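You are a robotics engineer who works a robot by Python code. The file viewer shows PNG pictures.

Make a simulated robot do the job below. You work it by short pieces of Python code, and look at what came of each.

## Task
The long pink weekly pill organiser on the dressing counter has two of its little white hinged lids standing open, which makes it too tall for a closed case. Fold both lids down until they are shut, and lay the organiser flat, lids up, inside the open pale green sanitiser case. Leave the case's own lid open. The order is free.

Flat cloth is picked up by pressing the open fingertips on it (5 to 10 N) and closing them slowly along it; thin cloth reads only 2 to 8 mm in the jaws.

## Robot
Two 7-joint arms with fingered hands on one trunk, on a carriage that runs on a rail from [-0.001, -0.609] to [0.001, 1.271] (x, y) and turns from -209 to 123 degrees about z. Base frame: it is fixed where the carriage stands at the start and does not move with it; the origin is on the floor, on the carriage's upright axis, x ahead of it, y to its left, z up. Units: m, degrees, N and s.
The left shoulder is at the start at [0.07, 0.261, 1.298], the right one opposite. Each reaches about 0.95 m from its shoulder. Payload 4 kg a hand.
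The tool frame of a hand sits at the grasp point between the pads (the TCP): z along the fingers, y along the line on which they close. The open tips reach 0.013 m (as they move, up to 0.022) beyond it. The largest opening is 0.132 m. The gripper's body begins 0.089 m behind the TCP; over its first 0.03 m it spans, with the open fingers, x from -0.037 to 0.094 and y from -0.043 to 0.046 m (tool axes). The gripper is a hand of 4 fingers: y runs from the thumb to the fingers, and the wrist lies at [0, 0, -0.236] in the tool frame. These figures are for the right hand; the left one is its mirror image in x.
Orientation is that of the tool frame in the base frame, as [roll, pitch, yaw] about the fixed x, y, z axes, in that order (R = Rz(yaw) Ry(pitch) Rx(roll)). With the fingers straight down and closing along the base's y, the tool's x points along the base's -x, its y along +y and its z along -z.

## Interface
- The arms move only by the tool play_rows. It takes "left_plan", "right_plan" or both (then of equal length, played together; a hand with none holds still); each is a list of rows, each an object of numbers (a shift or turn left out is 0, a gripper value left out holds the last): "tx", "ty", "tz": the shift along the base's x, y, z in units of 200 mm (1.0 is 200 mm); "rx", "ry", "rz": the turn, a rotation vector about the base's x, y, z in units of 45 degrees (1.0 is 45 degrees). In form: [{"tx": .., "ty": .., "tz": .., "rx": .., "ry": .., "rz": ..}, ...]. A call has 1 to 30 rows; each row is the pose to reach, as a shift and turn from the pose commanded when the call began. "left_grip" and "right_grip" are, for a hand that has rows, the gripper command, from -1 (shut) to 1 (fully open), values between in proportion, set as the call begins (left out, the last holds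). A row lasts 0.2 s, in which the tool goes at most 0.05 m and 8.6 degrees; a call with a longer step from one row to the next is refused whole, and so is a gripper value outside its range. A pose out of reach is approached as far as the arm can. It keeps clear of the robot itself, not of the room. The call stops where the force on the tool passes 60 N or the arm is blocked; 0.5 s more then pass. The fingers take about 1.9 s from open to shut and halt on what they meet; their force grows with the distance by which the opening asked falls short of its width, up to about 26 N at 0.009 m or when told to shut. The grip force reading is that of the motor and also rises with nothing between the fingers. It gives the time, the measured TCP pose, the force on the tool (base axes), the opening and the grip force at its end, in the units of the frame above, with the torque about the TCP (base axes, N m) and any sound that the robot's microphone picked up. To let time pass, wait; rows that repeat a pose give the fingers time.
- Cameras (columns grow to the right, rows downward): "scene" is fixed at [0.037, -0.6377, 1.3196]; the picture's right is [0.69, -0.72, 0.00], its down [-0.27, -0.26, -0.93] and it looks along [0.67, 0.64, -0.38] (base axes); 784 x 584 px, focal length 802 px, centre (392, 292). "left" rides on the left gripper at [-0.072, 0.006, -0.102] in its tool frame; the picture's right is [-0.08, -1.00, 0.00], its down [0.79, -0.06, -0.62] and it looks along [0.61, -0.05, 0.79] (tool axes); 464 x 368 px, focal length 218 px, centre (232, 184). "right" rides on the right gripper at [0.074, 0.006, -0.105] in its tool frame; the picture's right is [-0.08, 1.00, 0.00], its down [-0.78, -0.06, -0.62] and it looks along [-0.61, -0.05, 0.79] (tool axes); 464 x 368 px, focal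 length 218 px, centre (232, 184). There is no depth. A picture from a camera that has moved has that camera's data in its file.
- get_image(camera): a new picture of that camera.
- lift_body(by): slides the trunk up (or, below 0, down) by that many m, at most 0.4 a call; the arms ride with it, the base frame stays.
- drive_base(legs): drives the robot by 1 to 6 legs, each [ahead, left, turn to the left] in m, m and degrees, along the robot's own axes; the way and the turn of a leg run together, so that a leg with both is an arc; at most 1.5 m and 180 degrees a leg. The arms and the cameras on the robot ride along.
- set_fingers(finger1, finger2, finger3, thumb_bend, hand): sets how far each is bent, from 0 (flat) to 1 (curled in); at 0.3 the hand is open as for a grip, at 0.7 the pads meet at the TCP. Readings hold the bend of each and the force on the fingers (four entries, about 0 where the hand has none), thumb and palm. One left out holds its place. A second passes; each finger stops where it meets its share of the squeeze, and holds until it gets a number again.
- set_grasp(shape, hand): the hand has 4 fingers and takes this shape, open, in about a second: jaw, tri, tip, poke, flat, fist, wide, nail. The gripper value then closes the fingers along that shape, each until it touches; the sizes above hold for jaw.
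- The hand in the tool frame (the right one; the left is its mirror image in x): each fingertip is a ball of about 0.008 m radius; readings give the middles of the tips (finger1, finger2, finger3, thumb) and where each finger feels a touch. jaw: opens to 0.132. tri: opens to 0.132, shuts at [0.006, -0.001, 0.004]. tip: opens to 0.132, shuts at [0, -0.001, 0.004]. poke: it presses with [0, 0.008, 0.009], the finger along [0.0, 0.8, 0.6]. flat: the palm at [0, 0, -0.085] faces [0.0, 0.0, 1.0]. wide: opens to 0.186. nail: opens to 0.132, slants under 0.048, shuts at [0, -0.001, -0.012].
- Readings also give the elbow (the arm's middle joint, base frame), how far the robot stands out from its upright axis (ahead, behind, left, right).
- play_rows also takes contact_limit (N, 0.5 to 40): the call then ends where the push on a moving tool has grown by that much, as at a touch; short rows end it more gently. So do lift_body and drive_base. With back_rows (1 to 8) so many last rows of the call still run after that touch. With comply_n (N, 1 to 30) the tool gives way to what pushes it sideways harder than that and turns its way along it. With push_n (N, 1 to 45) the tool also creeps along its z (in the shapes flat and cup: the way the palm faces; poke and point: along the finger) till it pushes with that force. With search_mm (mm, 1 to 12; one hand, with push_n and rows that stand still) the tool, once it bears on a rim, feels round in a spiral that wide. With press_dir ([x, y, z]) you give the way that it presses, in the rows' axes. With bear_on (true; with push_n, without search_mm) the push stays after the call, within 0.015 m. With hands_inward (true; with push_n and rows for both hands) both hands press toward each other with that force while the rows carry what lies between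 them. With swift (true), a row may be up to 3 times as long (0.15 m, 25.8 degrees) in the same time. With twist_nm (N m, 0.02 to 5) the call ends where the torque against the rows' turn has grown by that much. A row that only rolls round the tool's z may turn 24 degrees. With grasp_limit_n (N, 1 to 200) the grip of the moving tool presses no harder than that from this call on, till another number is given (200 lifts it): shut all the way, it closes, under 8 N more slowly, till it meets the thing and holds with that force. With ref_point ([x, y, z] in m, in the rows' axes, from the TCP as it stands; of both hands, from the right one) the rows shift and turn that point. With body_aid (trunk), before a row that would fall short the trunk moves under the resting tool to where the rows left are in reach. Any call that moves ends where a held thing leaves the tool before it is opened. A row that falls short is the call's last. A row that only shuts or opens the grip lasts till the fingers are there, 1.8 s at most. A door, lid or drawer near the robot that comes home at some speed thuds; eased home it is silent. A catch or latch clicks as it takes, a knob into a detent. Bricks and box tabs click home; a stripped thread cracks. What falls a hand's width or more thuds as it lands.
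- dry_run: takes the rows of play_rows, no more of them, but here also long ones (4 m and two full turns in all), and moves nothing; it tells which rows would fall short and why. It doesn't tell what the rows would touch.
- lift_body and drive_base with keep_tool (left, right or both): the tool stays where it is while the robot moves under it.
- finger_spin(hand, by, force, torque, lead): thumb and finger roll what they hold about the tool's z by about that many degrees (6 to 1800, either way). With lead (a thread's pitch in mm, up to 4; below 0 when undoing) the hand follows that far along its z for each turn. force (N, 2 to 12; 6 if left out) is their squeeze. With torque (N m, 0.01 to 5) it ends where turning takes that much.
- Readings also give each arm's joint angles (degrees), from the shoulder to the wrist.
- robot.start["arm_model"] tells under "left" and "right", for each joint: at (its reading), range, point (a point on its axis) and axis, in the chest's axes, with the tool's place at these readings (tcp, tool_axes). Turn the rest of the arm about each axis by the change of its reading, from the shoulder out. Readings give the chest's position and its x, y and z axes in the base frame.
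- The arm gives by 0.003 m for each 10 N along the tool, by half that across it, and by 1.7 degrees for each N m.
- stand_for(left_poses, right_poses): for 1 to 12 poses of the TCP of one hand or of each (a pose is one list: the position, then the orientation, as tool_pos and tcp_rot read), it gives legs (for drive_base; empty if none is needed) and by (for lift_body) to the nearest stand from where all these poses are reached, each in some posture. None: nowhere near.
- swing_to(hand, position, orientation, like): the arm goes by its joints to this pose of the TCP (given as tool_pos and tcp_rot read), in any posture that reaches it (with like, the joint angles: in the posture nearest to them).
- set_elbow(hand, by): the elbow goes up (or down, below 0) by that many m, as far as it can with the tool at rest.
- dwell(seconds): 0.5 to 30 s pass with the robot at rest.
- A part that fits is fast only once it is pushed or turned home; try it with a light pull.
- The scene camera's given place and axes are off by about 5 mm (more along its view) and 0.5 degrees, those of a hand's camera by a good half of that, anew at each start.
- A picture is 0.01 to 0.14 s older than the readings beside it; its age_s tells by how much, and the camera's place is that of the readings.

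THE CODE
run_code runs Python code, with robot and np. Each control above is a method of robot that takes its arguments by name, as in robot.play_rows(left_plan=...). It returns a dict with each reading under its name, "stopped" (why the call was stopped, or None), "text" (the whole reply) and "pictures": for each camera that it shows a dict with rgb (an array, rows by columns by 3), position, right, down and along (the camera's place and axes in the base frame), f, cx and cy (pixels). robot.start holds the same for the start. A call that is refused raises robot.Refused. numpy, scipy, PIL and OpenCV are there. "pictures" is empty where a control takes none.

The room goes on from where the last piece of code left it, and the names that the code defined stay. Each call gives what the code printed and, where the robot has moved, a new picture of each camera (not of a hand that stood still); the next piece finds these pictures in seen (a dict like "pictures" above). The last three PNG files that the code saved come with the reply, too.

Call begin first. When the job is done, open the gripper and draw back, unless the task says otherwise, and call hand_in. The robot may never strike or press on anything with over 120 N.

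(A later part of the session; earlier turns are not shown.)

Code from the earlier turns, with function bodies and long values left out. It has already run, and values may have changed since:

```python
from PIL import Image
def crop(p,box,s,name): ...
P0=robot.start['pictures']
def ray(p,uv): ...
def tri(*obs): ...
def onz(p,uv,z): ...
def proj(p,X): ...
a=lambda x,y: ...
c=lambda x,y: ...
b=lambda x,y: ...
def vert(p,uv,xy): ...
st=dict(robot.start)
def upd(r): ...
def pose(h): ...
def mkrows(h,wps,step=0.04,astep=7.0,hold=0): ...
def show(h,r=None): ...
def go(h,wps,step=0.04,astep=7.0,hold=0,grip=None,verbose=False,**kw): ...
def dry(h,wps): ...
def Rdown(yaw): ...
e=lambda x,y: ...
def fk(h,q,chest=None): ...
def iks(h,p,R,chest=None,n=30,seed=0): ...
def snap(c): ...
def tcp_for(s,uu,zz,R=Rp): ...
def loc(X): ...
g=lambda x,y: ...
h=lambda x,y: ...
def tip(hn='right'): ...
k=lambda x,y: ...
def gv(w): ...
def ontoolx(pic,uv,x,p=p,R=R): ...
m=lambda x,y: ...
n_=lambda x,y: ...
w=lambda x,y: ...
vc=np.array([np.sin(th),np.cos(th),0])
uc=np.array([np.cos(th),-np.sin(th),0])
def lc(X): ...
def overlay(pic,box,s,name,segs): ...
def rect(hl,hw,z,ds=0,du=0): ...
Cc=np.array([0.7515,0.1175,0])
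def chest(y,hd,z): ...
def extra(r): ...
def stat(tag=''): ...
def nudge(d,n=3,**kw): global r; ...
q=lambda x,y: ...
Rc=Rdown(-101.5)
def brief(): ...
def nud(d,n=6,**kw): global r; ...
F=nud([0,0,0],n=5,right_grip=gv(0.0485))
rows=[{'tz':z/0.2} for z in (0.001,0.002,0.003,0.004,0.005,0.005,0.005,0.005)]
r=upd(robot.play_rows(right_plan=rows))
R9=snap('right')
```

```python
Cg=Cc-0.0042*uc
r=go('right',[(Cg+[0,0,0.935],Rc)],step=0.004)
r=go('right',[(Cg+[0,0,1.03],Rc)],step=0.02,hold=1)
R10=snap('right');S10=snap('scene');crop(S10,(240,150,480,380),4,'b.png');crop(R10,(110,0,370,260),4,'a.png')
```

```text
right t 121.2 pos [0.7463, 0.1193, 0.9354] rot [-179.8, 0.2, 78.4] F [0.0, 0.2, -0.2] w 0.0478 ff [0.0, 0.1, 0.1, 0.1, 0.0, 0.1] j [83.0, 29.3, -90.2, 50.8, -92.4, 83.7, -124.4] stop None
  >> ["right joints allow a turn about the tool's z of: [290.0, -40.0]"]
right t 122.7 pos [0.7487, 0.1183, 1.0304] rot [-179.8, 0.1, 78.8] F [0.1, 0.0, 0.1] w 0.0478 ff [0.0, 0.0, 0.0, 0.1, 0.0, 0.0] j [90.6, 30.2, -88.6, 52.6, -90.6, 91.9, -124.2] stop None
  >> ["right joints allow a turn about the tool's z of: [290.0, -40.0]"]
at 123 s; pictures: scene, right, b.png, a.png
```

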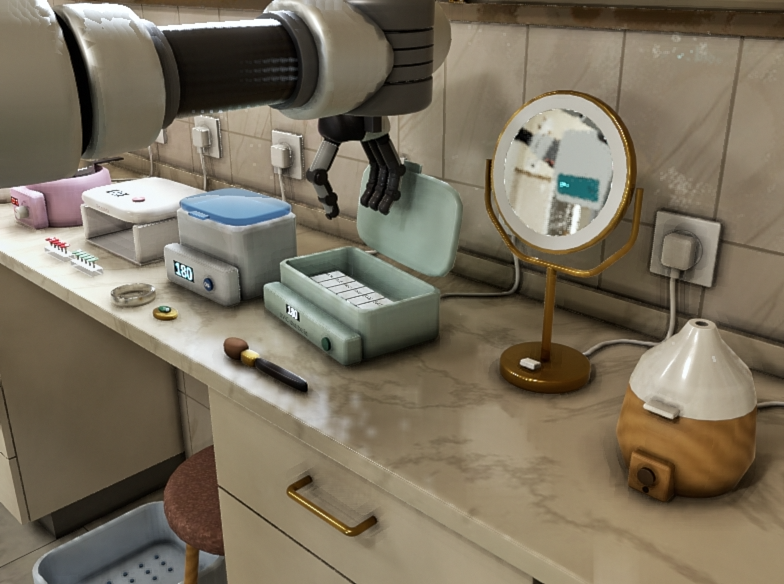

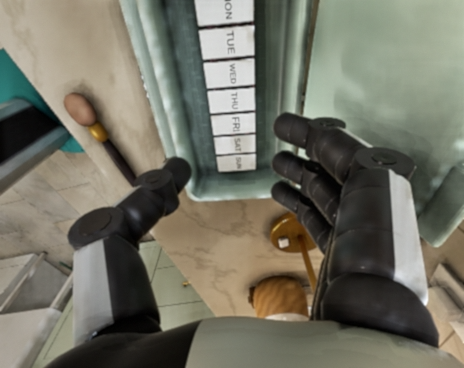

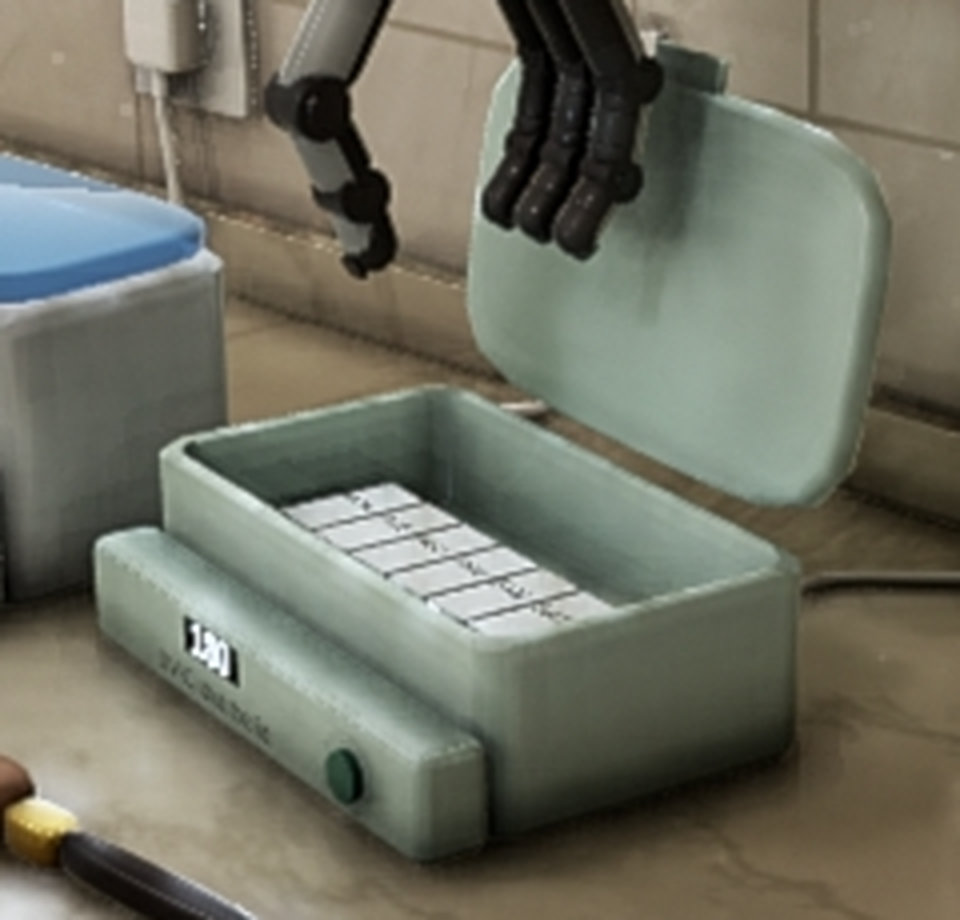

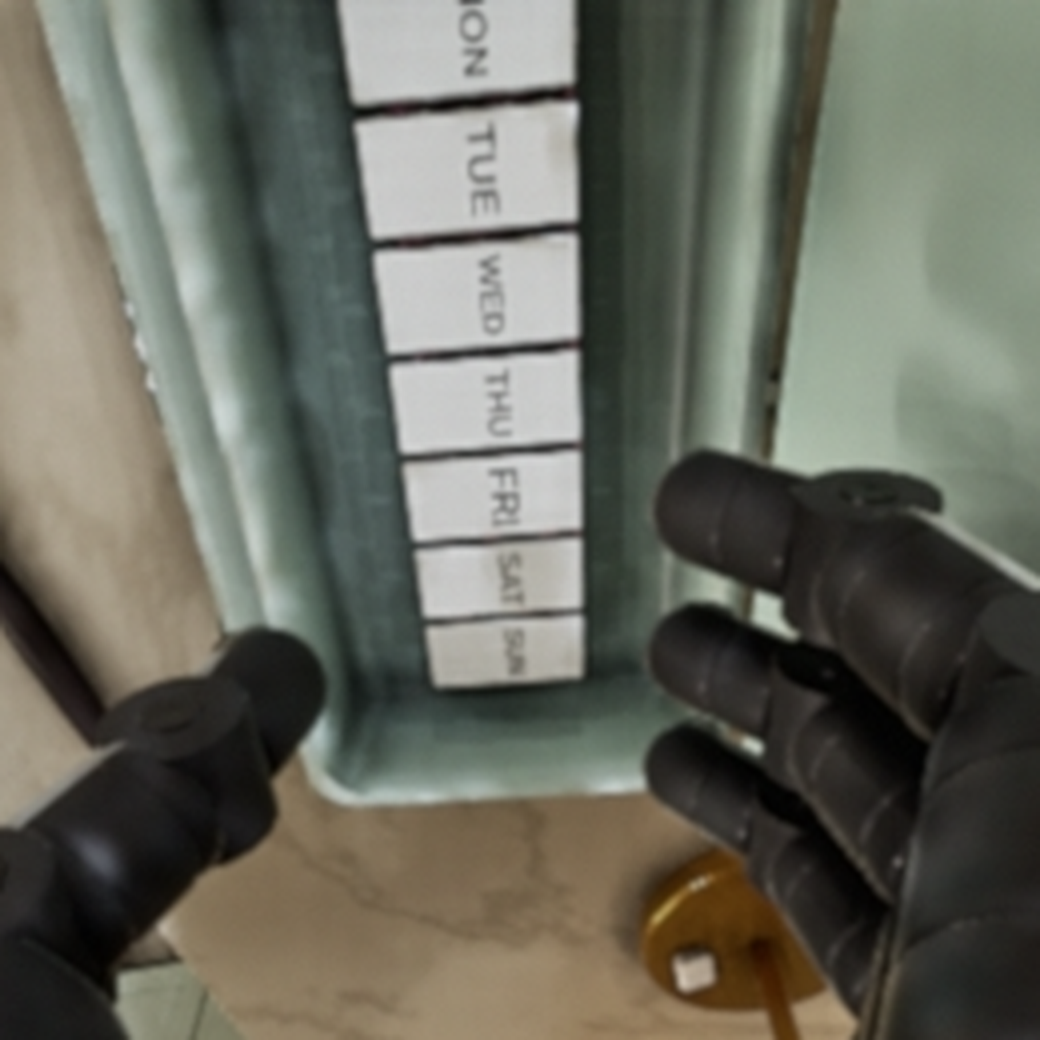

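```python
r=go('right',[((0.735,0.19,1.10),Rc)],step=0.025,hold=1)
R11=snap('right');crop(R11,(120,20,380,260),4,'a.png')
r=go('right',[((0.62,0.08,1.16),Rc),((0.50,-0.05,1.20),Rc)],step=0.03)
r=upd(robot.play_rows(left_plan=[{}]*8,right_plan=[{}]*8,left_grip=1,right_grip=1))
r=upd(robot.dwell(seconds=3));show('right');show('left')
S11=snap('scene')
Image.fromarray(np.vstack([P0['scene']['rgb'][130:],S11['rgb'][130:]])).save('b.png')
```

```text
right t 124.3 pos [0.7343, 0.1878, 1.0985] rot [179.7, 0.2, 78.5] F [0.3, 0.3, -0.2] w 0.0478 ff [0.0, 0.0, 0.0, 0.1, 0.0, 0.0] j [96.1, 20.0, -87.5, 44.3, -89.6, 97.3, -121.9] stop None
  >> ["right joints allow a turn about the tool's z of: [290.0, -50.0]"]
right t 127.4 pos [0.4981, -0.0486, 1.2018] rot [179.9, -0.3, 78.5] F [-0.2, 0.7, -0.6] w 0.0478 ff [0.0, 0.0, 0.0, 0.0, 0.0, 0.0] j [108.2, 66.0, -81.4, 113.6, -72.5, 109.5, -95.1] stop None
  >> ["right joints allow a turn about the tool's z of: [270.0, -70.0]"]
right t 133.5 pos [0.4988, -0.0487, 1.2007] rot [180.0, -0.1, 78.6] F [-0.2, 0.2, 0.2] w 0.1308 ff [0.1, 0.1, 0.1, 0.0, 0.0, 0.0] j [108.1, 65.8, -81.5, 113.4, -72.5, 109.6, -95.1] stop None
left t 133.5 pos [0.3185, 0.5863, 1.1396] rot [-179.9, -0.3, -177.7] F [-0.4, -0.2, -0.2] w 0.1307 ff [0.0, 0.0, 0.0, 0.0, 0.0, 0.1] j [115.4, 61.4, -103.9, 104.0, -76.2, 95.6, -68.2] stop None
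at 134 s; pictures: scene, right, left, a.png, b.png
```

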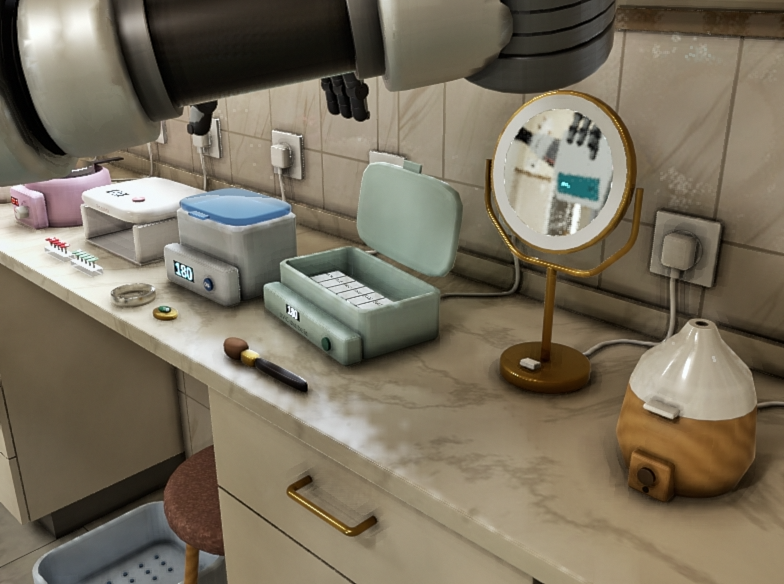

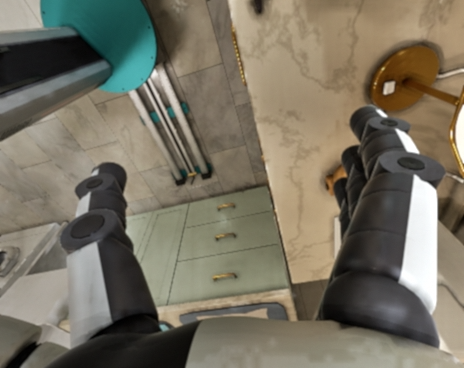

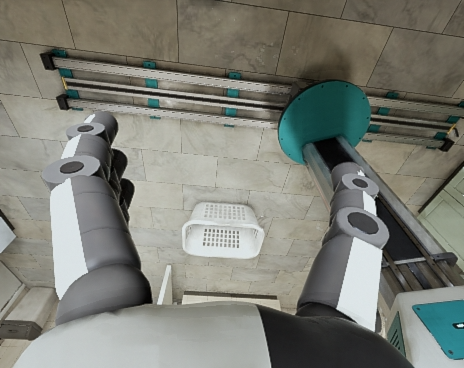

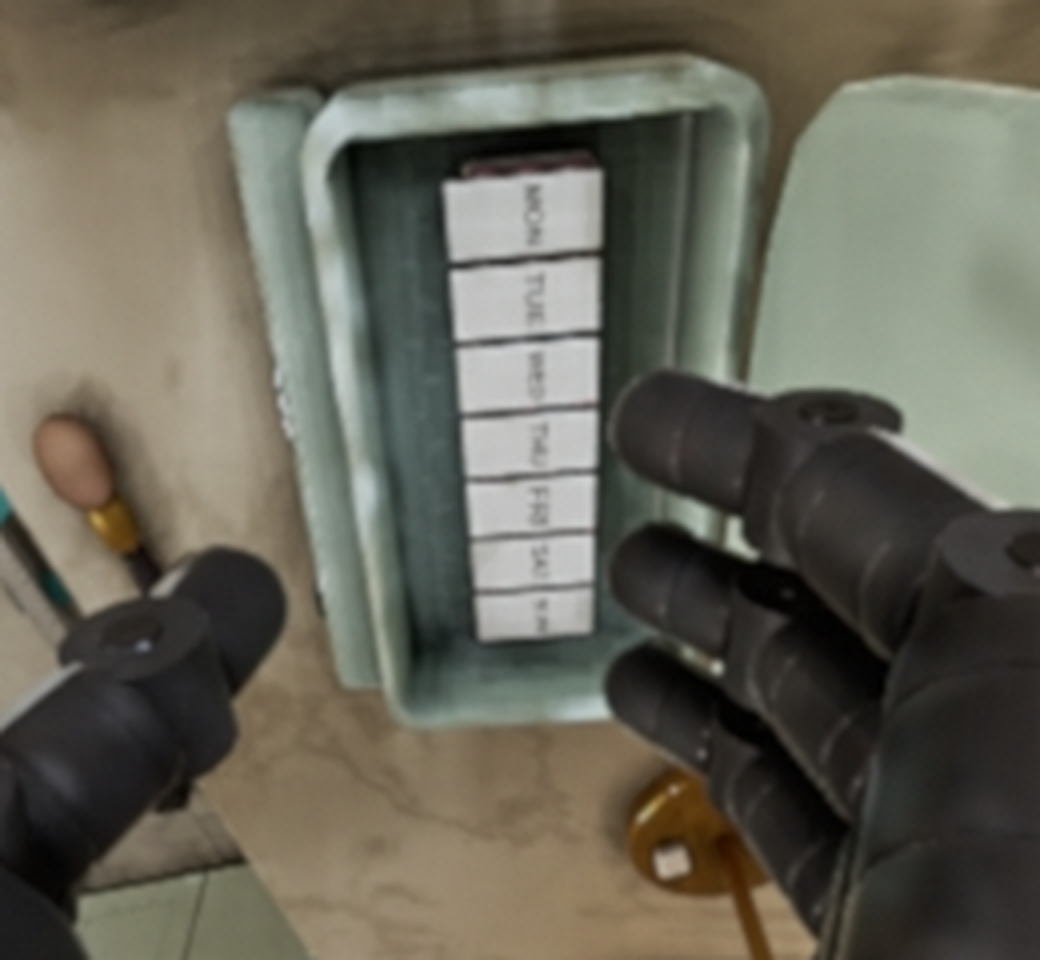

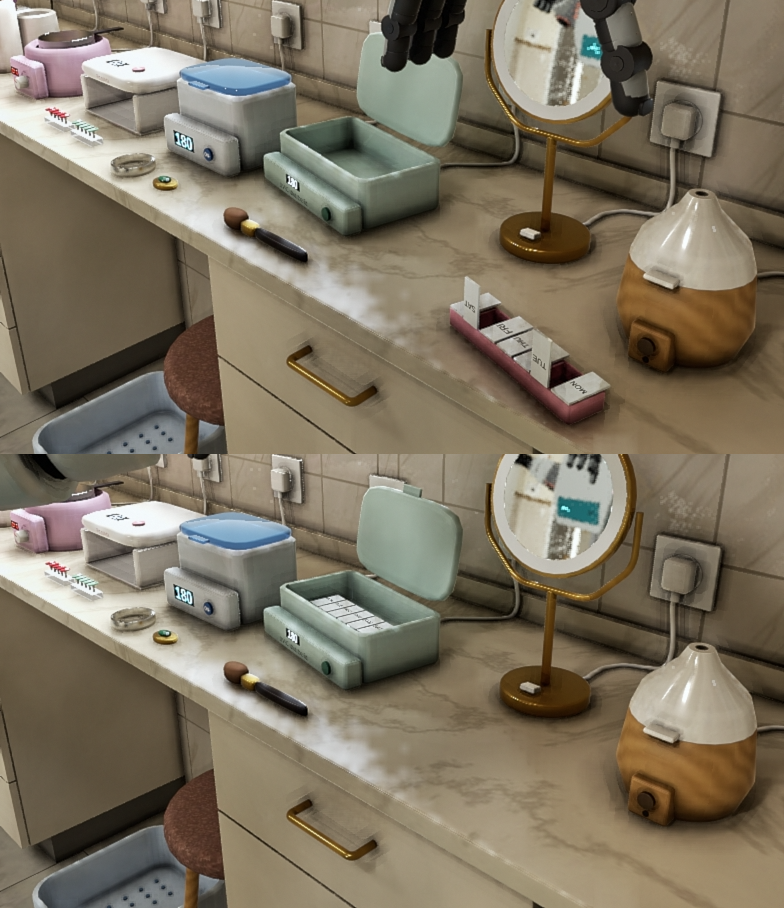

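Request:
hand_in()

```text
Handed in.
```

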